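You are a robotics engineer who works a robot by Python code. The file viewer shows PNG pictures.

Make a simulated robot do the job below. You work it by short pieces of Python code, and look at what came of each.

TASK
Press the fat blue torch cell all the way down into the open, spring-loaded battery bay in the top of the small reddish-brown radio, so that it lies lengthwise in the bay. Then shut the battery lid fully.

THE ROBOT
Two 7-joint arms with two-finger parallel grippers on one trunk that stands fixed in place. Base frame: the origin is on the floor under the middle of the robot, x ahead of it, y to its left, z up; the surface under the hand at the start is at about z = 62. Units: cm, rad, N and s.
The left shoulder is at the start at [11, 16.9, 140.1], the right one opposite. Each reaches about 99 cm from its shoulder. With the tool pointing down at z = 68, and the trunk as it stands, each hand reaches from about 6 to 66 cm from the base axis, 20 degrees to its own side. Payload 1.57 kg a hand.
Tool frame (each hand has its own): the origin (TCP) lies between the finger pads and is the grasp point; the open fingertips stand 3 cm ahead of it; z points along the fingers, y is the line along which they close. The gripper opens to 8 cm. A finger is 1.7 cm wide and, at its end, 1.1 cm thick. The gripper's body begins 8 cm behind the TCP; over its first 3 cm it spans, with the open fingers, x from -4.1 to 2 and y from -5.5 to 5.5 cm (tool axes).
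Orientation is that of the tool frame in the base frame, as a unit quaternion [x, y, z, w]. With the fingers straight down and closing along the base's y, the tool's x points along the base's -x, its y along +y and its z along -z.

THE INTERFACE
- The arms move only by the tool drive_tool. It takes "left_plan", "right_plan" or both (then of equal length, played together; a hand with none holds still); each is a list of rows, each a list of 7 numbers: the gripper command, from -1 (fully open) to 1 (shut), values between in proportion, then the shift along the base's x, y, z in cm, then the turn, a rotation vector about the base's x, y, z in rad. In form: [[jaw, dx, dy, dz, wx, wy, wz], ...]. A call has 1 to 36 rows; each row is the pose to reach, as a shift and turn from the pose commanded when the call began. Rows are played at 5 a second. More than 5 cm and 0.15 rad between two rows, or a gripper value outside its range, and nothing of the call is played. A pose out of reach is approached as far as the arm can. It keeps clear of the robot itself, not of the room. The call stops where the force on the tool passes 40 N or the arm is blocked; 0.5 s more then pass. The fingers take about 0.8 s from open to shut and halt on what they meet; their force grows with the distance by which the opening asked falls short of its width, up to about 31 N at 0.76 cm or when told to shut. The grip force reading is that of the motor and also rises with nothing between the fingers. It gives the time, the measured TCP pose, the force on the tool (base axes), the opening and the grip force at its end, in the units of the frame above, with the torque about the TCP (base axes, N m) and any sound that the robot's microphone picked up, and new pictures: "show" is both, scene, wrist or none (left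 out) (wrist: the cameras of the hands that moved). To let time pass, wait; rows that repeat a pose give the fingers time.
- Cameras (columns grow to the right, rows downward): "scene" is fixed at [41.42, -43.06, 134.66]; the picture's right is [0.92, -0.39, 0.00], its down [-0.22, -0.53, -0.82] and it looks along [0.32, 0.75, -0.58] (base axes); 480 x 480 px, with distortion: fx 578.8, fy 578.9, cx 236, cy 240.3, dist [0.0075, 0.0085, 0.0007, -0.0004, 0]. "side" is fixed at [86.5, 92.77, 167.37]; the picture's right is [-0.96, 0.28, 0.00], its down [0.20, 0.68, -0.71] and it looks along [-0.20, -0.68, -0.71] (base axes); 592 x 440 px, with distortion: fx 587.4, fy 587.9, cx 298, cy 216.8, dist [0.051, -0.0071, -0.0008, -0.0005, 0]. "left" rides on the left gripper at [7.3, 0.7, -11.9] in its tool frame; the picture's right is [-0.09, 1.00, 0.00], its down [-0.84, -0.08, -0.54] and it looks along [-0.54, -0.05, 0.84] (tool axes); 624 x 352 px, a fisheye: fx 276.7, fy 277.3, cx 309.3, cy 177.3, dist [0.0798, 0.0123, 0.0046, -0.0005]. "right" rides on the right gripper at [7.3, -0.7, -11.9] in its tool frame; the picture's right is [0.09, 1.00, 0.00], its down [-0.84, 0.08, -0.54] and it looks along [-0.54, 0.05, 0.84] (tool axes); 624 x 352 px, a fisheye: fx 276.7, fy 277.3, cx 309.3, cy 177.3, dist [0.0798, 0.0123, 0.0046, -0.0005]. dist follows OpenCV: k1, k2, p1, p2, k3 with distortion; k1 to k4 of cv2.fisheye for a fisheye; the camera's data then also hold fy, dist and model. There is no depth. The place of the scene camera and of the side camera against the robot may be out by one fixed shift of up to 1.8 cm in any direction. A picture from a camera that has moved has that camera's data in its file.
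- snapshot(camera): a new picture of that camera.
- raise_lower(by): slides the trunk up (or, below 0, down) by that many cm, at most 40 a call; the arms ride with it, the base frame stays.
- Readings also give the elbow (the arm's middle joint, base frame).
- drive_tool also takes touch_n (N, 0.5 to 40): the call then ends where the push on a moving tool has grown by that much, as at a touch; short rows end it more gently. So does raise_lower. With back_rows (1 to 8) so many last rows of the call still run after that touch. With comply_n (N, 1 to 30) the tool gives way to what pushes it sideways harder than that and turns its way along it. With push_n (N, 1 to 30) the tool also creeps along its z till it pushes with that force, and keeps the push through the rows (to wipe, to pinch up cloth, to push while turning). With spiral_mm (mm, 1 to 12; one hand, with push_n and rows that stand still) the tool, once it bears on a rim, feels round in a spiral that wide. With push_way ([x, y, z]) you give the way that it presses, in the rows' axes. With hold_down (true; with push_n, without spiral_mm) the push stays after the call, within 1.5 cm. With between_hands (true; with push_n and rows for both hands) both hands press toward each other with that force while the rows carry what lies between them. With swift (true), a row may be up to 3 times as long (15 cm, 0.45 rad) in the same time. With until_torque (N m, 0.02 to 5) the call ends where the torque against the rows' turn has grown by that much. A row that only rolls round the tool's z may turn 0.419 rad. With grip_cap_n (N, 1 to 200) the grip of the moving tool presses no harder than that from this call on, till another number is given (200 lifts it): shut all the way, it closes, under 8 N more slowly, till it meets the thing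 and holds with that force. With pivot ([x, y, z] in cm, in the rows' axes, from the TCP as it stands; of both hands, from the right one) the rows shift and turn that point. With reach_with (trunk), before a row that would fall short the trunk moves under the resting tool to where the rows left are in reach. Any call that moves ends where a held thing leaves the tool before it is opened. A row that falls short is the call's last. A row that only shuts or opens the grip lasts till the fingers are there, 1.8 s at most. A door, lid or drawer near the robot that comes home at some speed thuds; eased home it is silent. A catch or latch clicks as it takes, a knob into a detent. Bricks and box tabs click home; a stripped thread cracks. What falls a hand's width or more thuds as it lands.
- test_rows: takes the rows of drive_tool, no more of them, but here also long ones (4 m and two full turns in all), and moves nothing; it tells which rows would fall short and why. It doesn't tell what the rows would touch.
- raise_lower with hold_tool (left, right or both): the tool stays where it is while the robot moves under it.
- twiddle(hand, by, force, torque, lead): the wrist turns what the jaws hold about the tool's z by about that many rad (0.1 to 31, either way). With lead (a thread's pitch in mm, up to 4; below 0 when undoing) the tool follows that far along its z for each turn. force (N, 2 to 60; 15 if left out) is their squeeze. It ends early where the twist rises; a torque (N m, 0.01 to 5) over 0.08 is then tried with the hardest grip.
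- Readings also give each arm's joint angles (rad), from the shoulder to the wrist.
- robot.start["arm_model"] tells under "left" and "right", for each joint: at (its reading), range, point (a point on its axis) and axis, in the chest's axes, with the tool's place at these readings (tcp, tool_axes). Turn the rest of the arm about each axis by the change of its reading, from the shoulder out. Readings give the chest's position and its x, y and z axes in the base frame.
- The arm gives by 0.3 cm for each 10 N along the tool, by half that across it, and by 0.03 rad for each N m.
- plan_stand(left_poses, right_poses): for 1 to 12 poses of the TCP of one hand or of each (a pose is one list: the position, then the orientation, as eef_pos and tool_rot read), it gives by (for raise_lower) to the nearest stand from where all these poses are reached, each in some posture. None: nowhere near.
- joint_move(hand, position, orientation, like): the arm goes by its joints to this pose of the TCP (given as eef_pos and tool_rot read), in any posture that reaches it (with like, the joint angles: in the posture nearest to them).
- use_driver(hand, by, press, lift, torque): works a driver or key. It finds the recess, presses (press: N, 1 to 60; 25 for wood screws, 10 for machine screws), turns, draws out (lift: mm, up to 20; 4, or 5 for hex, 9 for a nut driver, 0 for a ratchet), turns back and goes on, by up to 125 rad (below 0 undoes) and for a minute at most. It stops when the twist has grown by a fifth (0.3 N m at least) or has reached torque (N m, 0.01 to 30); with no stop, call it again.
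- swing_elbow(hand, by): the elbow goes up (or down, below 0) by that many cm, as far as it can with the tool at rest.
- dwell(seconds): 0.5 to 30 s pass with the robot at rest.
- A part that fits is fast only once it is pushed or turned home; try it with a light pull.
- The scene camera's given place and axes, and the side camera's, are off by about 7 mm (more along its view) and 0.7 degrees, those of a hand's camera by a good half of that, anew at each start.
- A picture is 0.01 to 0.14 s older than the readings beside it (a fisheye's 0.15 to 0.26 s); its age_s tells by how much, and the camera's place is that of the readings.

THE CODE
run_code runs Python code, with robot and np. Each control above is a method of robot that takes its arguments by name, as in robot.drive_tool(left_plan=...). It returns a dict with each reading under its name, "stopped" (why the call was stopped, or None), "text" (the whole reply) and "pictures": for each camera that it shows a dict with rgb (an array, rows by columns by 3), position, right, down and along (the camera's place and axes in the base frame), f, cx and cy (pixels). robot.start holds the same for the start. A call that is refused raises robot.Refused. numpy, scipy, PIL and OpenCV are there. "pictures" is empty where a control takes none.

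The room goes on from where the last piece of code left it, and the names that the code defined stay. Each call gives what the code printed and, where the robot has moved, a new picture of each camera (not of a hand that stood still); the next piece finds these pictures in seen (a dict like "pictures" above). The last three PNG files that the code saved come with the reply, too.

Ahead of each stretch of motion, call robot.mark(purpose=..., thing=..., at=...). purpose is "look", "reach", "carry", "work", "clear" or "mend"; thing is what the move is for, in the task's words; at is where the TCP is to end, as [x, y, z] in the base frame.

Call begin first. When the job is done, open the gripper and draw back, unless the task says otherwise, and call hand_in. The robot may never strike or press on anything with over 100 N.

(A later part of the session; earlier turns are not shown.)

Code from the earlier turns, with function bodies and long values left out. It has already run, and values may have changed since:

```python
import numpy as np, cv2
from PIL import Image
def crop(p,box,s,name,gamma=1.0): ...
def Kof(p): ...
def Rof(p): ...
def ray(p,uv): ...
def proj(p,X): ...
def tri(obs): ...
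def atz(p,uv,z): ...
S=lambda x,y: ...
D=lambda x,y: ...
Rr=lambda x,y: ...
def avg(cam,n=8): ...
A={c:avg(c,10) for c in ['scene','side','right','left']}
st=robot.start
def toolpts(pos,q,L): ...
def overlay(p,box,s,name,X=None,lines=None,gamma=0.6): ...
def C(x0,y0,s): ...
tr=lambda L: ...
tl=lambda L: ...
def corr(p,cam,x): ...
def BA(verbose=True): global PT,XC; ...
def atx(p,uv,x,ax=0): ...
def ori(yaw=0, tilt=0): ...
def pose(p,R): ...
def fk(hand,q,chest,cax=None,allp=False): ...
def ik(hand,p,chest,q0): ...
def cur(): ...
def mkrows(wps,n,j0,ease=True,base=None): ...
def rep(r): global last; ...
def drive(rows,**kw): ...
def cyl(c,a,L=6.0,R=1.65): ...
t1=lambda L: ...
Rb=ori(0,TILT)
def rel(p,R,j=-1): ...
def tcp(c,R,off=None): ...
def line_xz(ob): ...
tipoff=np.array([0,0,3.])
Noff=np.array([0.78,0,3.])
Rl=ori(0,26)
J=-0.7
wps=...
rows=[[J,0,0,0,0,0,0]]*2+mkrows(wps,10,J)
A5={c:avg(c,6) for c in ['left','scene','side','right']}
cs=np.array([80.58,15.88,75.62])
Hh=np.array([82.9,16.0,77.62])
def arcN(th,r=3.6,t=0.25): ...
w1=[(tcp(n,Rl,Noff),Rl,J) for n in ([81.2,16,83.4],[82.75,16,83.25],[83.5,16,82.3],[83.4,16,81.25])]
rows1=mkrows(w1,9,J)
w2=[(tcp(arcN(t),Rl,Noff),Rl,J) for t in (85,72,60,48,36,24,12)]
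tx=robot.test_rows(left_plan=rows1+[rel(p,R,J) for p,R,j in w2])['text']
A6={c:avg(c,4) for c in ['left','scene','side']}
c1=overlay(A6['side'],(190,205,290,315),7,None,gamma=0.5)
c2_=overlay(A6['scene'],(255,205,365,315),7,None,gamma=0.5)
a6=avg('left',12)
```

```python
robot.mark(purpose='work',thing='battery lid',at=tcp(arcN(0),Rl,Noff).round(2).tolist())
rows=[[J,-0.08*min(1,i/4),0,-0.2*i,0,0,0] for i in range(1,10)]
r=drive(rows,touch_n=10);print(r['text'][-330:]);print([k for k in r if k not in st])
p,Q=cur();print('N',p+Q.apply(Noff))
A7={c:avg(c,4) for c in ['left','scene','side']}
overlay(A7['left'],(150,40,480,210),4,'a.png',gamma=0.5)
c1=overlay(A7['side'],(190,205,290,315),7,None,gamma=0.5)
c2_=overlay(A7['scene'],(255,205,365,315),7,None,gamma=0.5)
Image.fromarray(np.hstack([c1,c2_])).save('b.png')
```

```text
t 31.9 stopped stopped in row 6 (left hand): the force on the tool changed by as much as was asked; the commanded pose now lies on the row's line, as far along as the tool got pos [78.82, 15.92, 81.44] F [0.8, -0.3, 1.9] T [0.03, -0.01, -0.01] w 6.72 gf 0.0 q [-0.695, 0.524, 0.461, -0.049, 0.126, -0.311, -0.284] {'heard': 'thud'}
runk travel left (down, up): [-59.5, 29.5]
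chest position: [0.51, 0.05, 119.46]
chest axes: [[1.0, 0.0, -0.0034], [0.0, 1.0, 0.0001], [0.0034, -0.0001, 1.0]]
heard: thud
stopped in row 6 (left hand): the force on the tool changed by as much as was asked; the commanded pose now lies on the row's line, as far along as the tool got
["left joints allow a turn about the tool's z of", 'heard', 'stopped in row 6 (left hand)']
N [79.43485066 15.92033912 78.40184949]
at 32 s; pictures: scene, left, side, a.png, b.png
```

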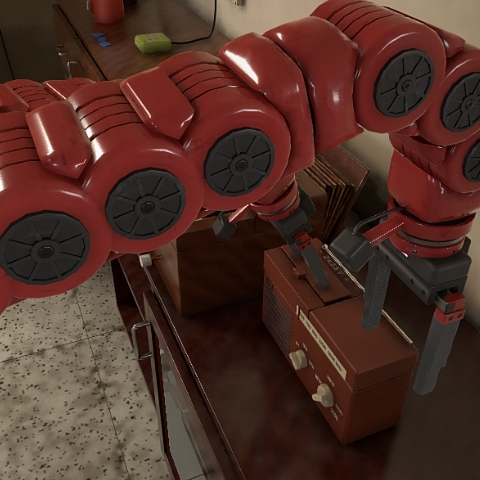

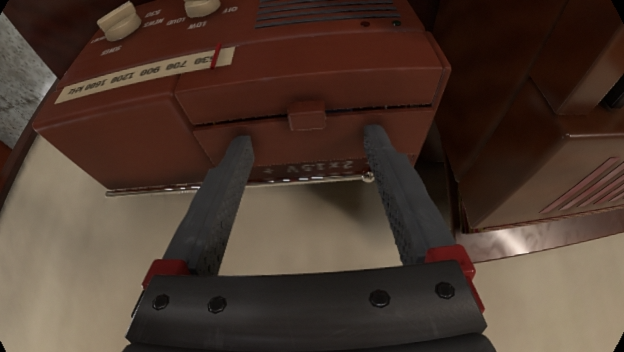

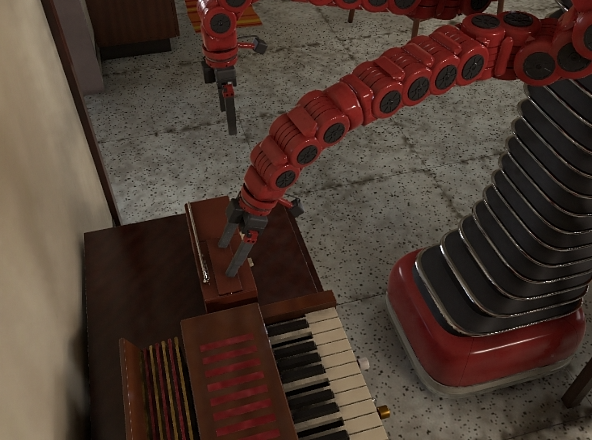

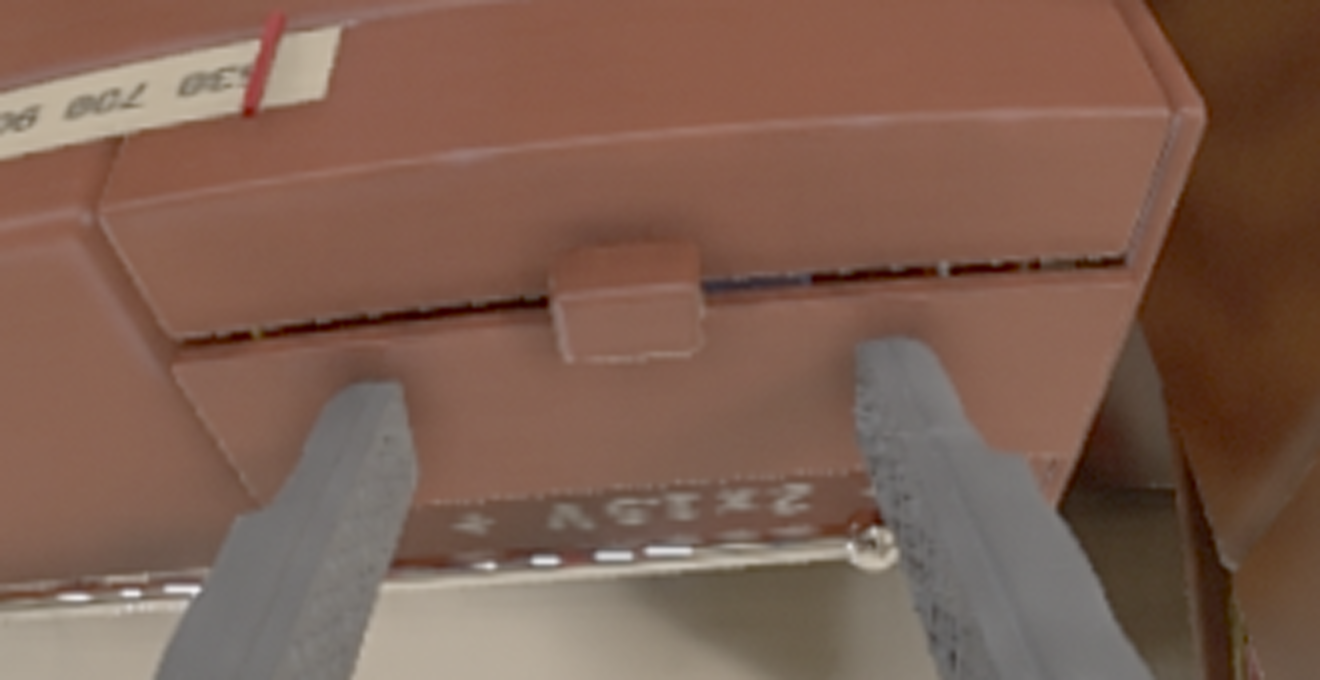

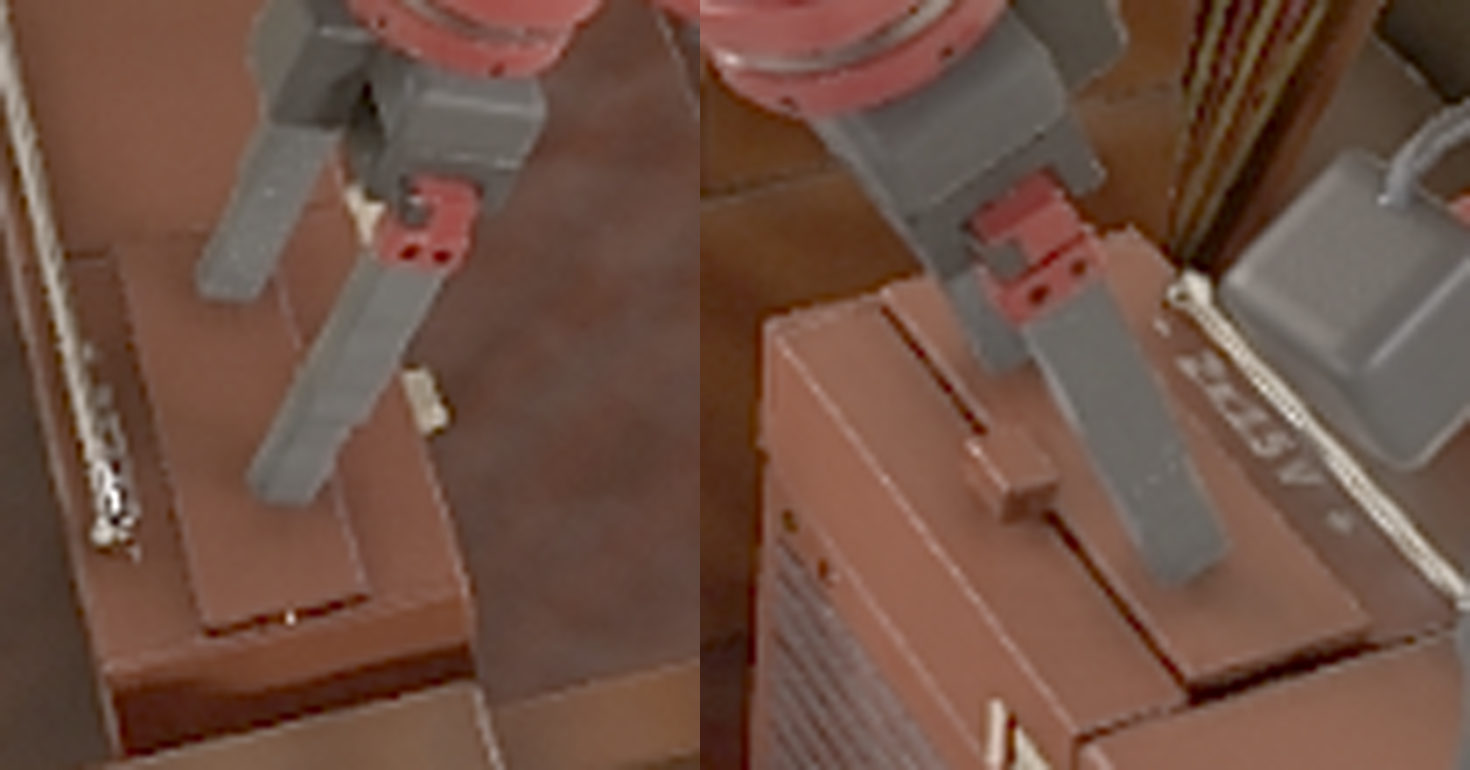

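```python
A7={c:avg(c,12) for c in ['left','scene','side','right']}
W={c:corr(A7[c],c,XC) for c in A7}
overlay(W['scene'],(300,275,365,320),20,'a.png',gamma=0.55)
overlay(W['side'],(208,275,258,310),24,'b.png',gamma=0.55)
overlay(W['right'],(440,135,560,205),12,'c.png',gamma=0.55)
```

```text
at 32 s; pictures: a.png, b.png, c.png
```

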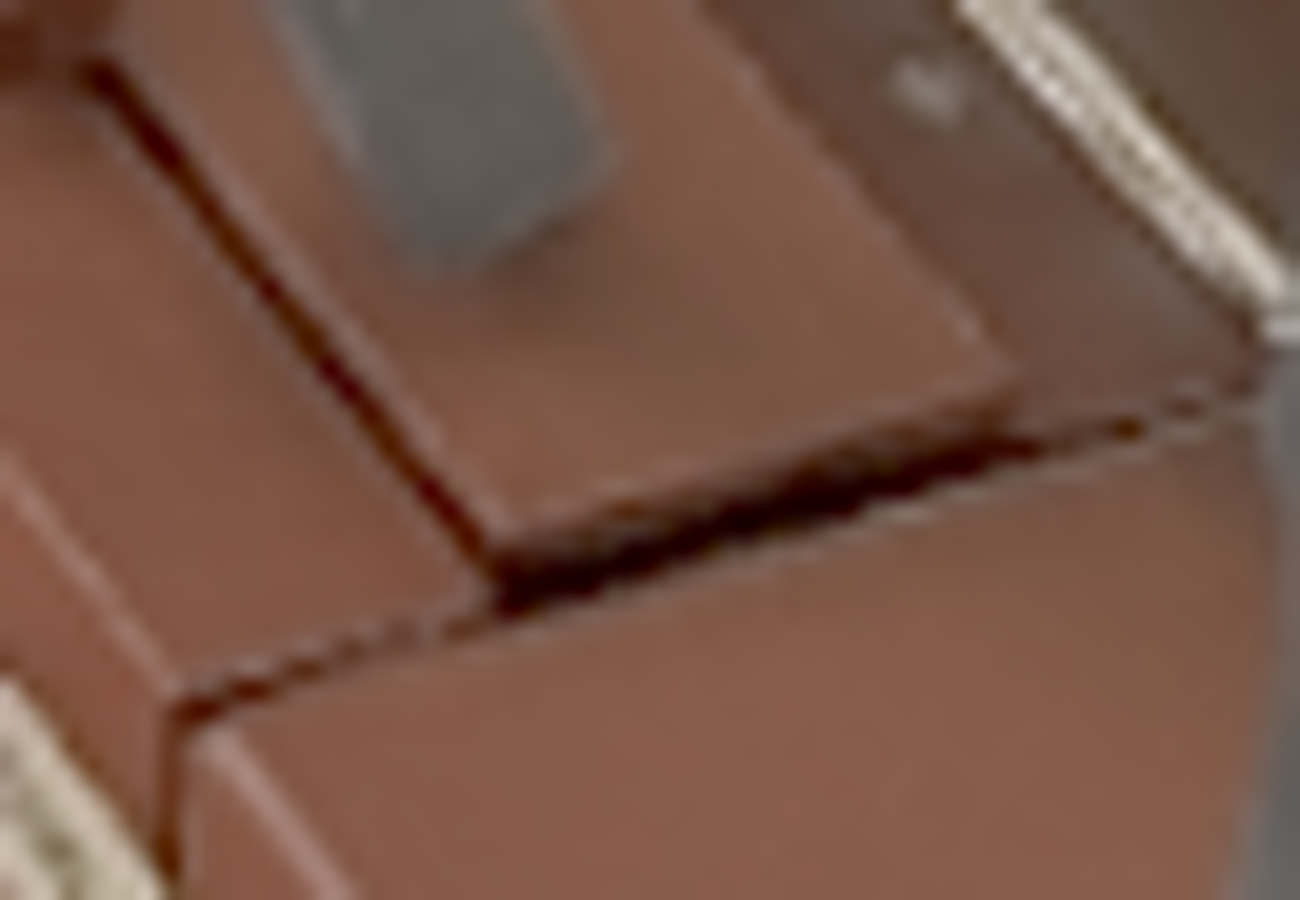

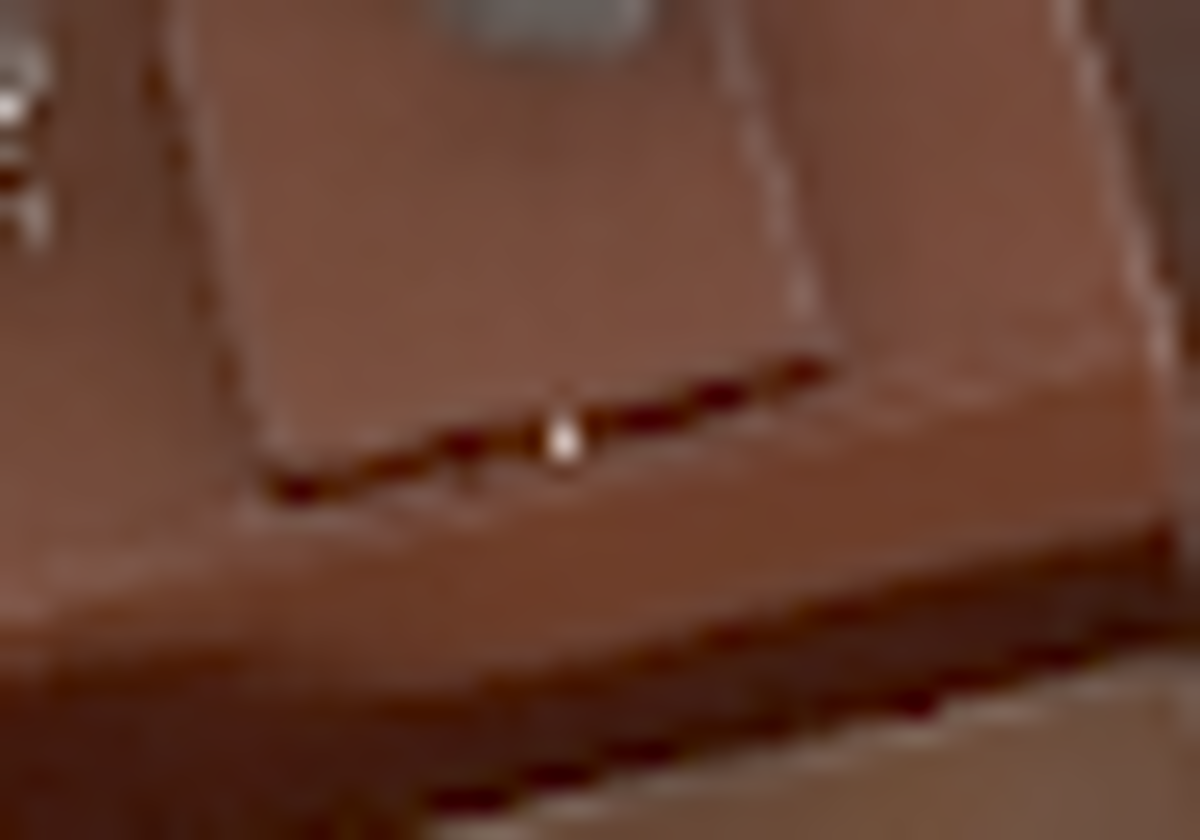

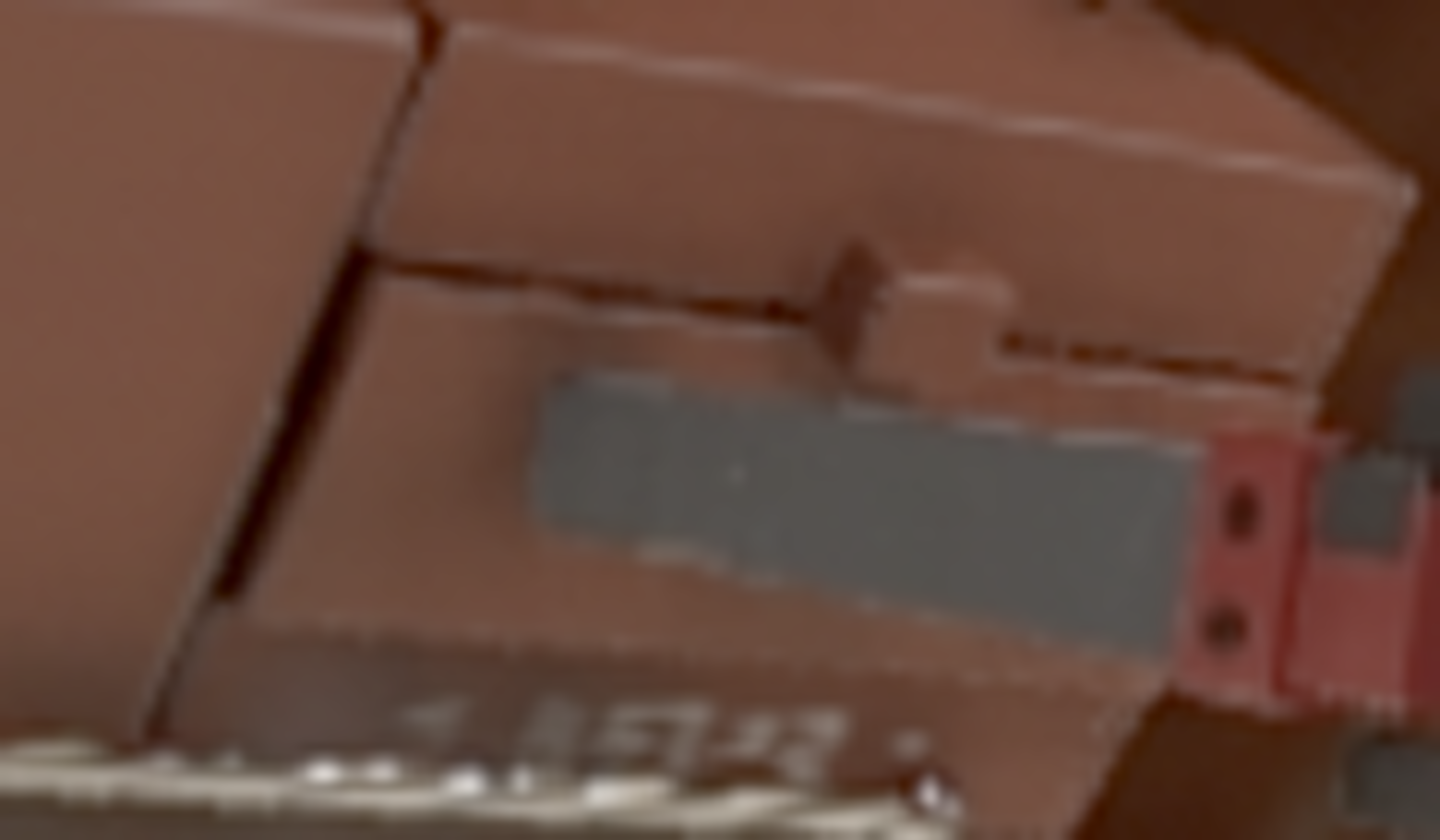

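```python
p,Q=cur()
wps=[(p+[-0.6,0,3],Rl,-0.8),(p+[-4.5,0,7.5],Rl,-1),(p+[-10,0,10],Rl,-1)]
rows=mkrows(wps,9,J)
tx=robot.test_rows(left_plan=rows)['text'];print(tx)
if tx.startswith('every'):
    robot.mark(purpose='clear',thing='battery lid',at=wps[-1][0].round(2).tolist())
    r=drive(rows)
A8={c:avg(c,12) for c in ['left','scene','side','right']}
W={c:corr(A8[c],c,XC) for c in A8}
Image.fromarray(np.hstack([overlay(A7['scene'],(300,275,365,320),12,None,gamma=0.55),overlay(A8['scene'],(300,275,365,320),12,None,gamma=0.55)])).save('a.png')
Image.fromarray(np.hstack([overlay(A['scene'],(250,210,430,450),4,None,gamma=0.55),overlay(A8['scene'],(250,210,430,450),4,None,gamma=0.55)])).save('b.png')
overlay(W['right'],(440,135,560,205),12,'c.png',gamma=0.55)
```

```text
every row is in reach
t 35.6 stopped None pos [68.72, 15.83, 91.36] F [-0.3, 0.1, 0.3] T [0.01, 0.01, 0.01] w 7.77 gf 0.1 q [-0.422, 0.26, 0.55, 0.408, 0.927, -0.653, 0.375] {}
at 36 s; pictures: scene, left, side, a.png, b.png, c.png
```

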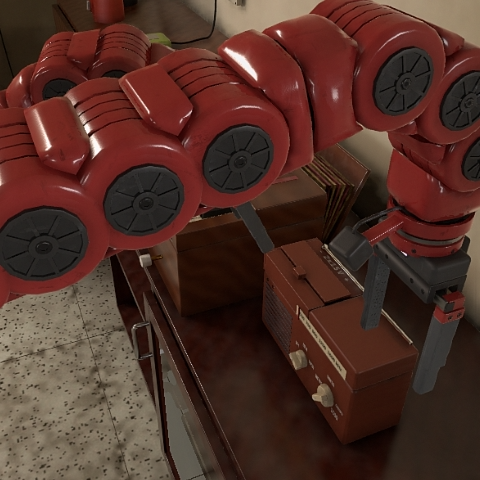

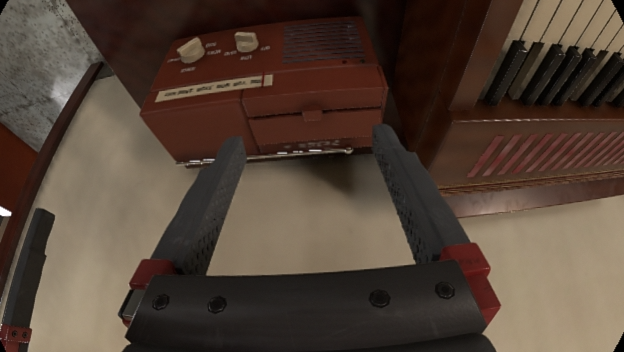

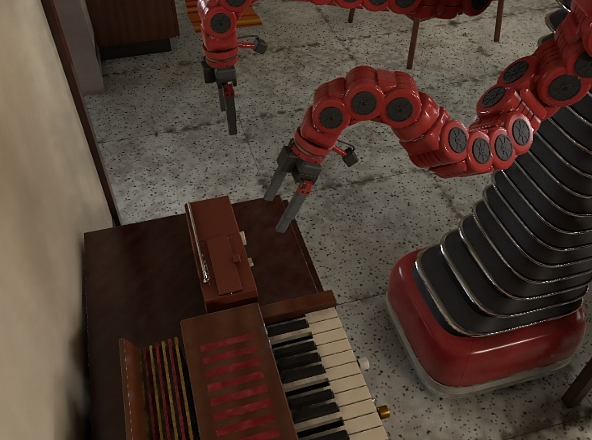

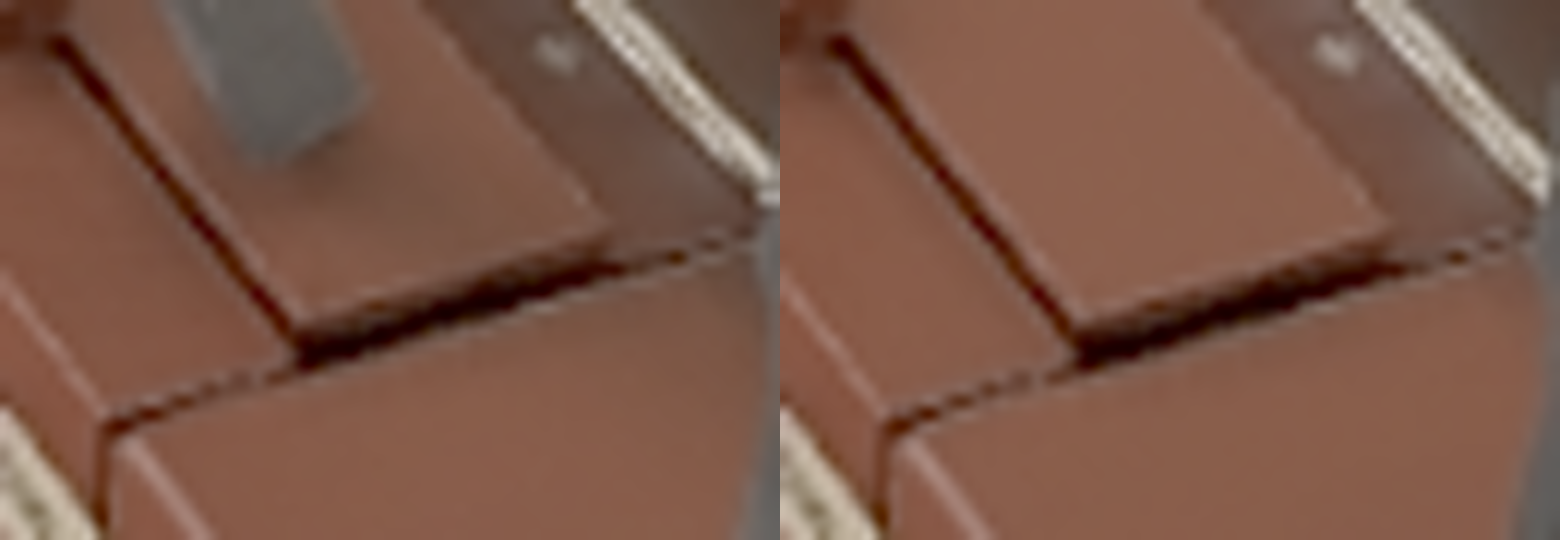

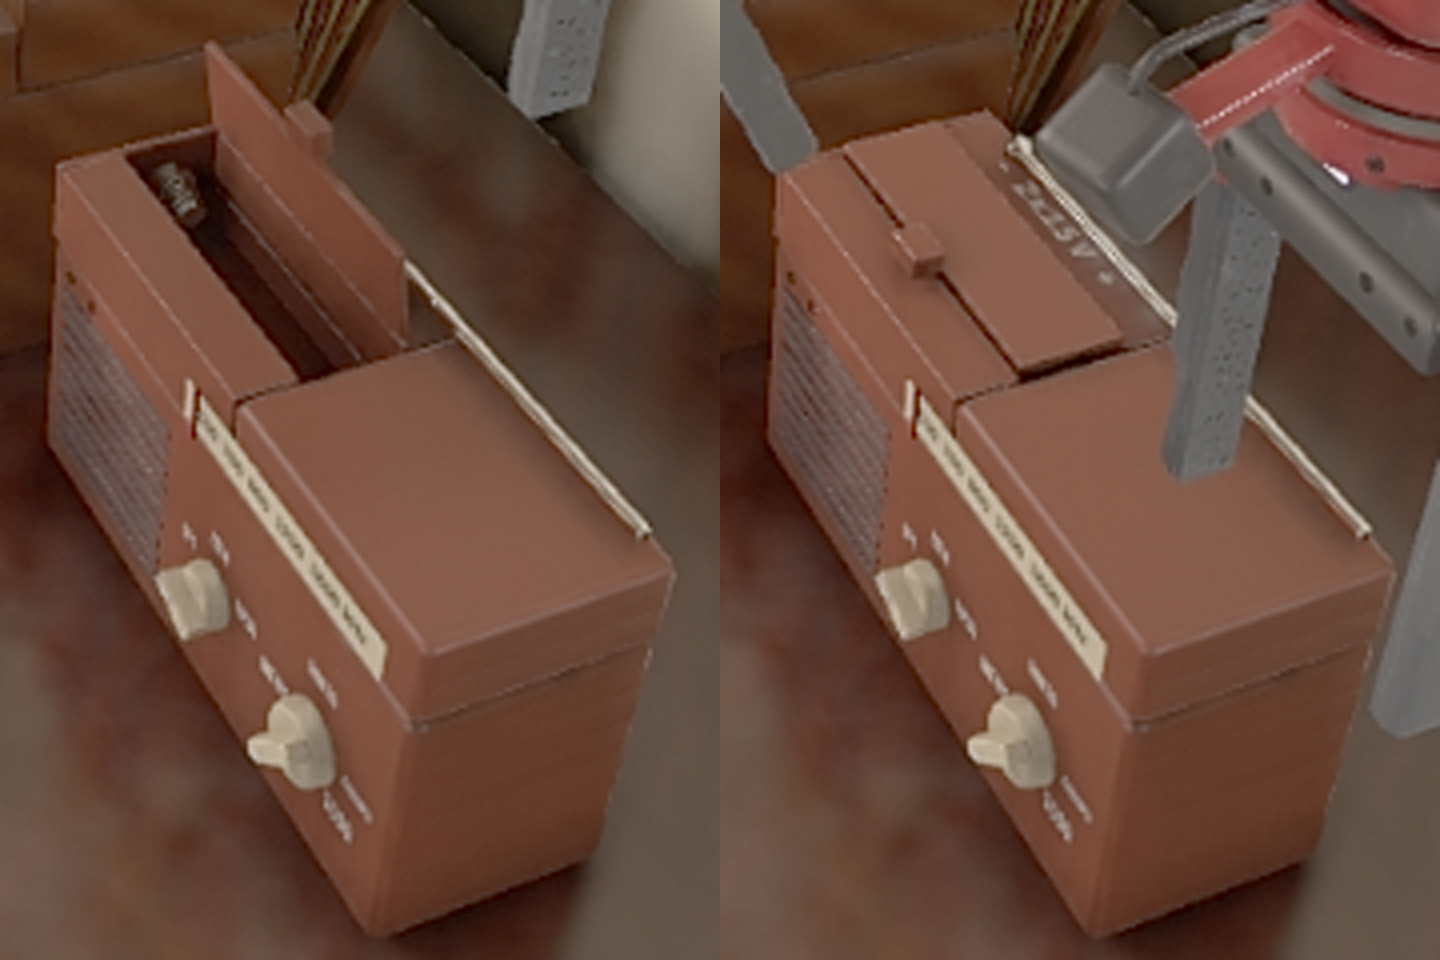

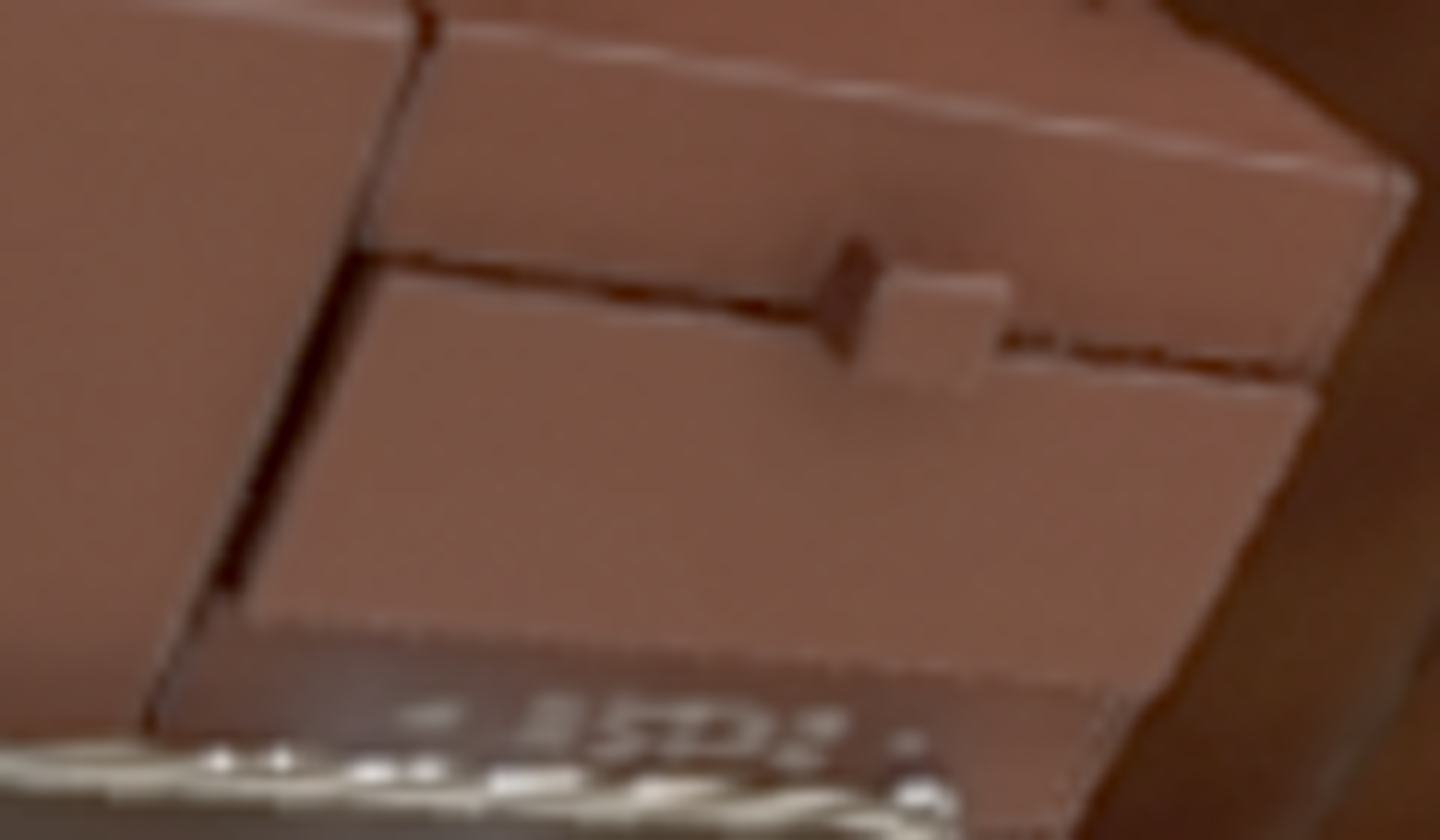

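Request:
hand_in()

```text
Handed in.
```

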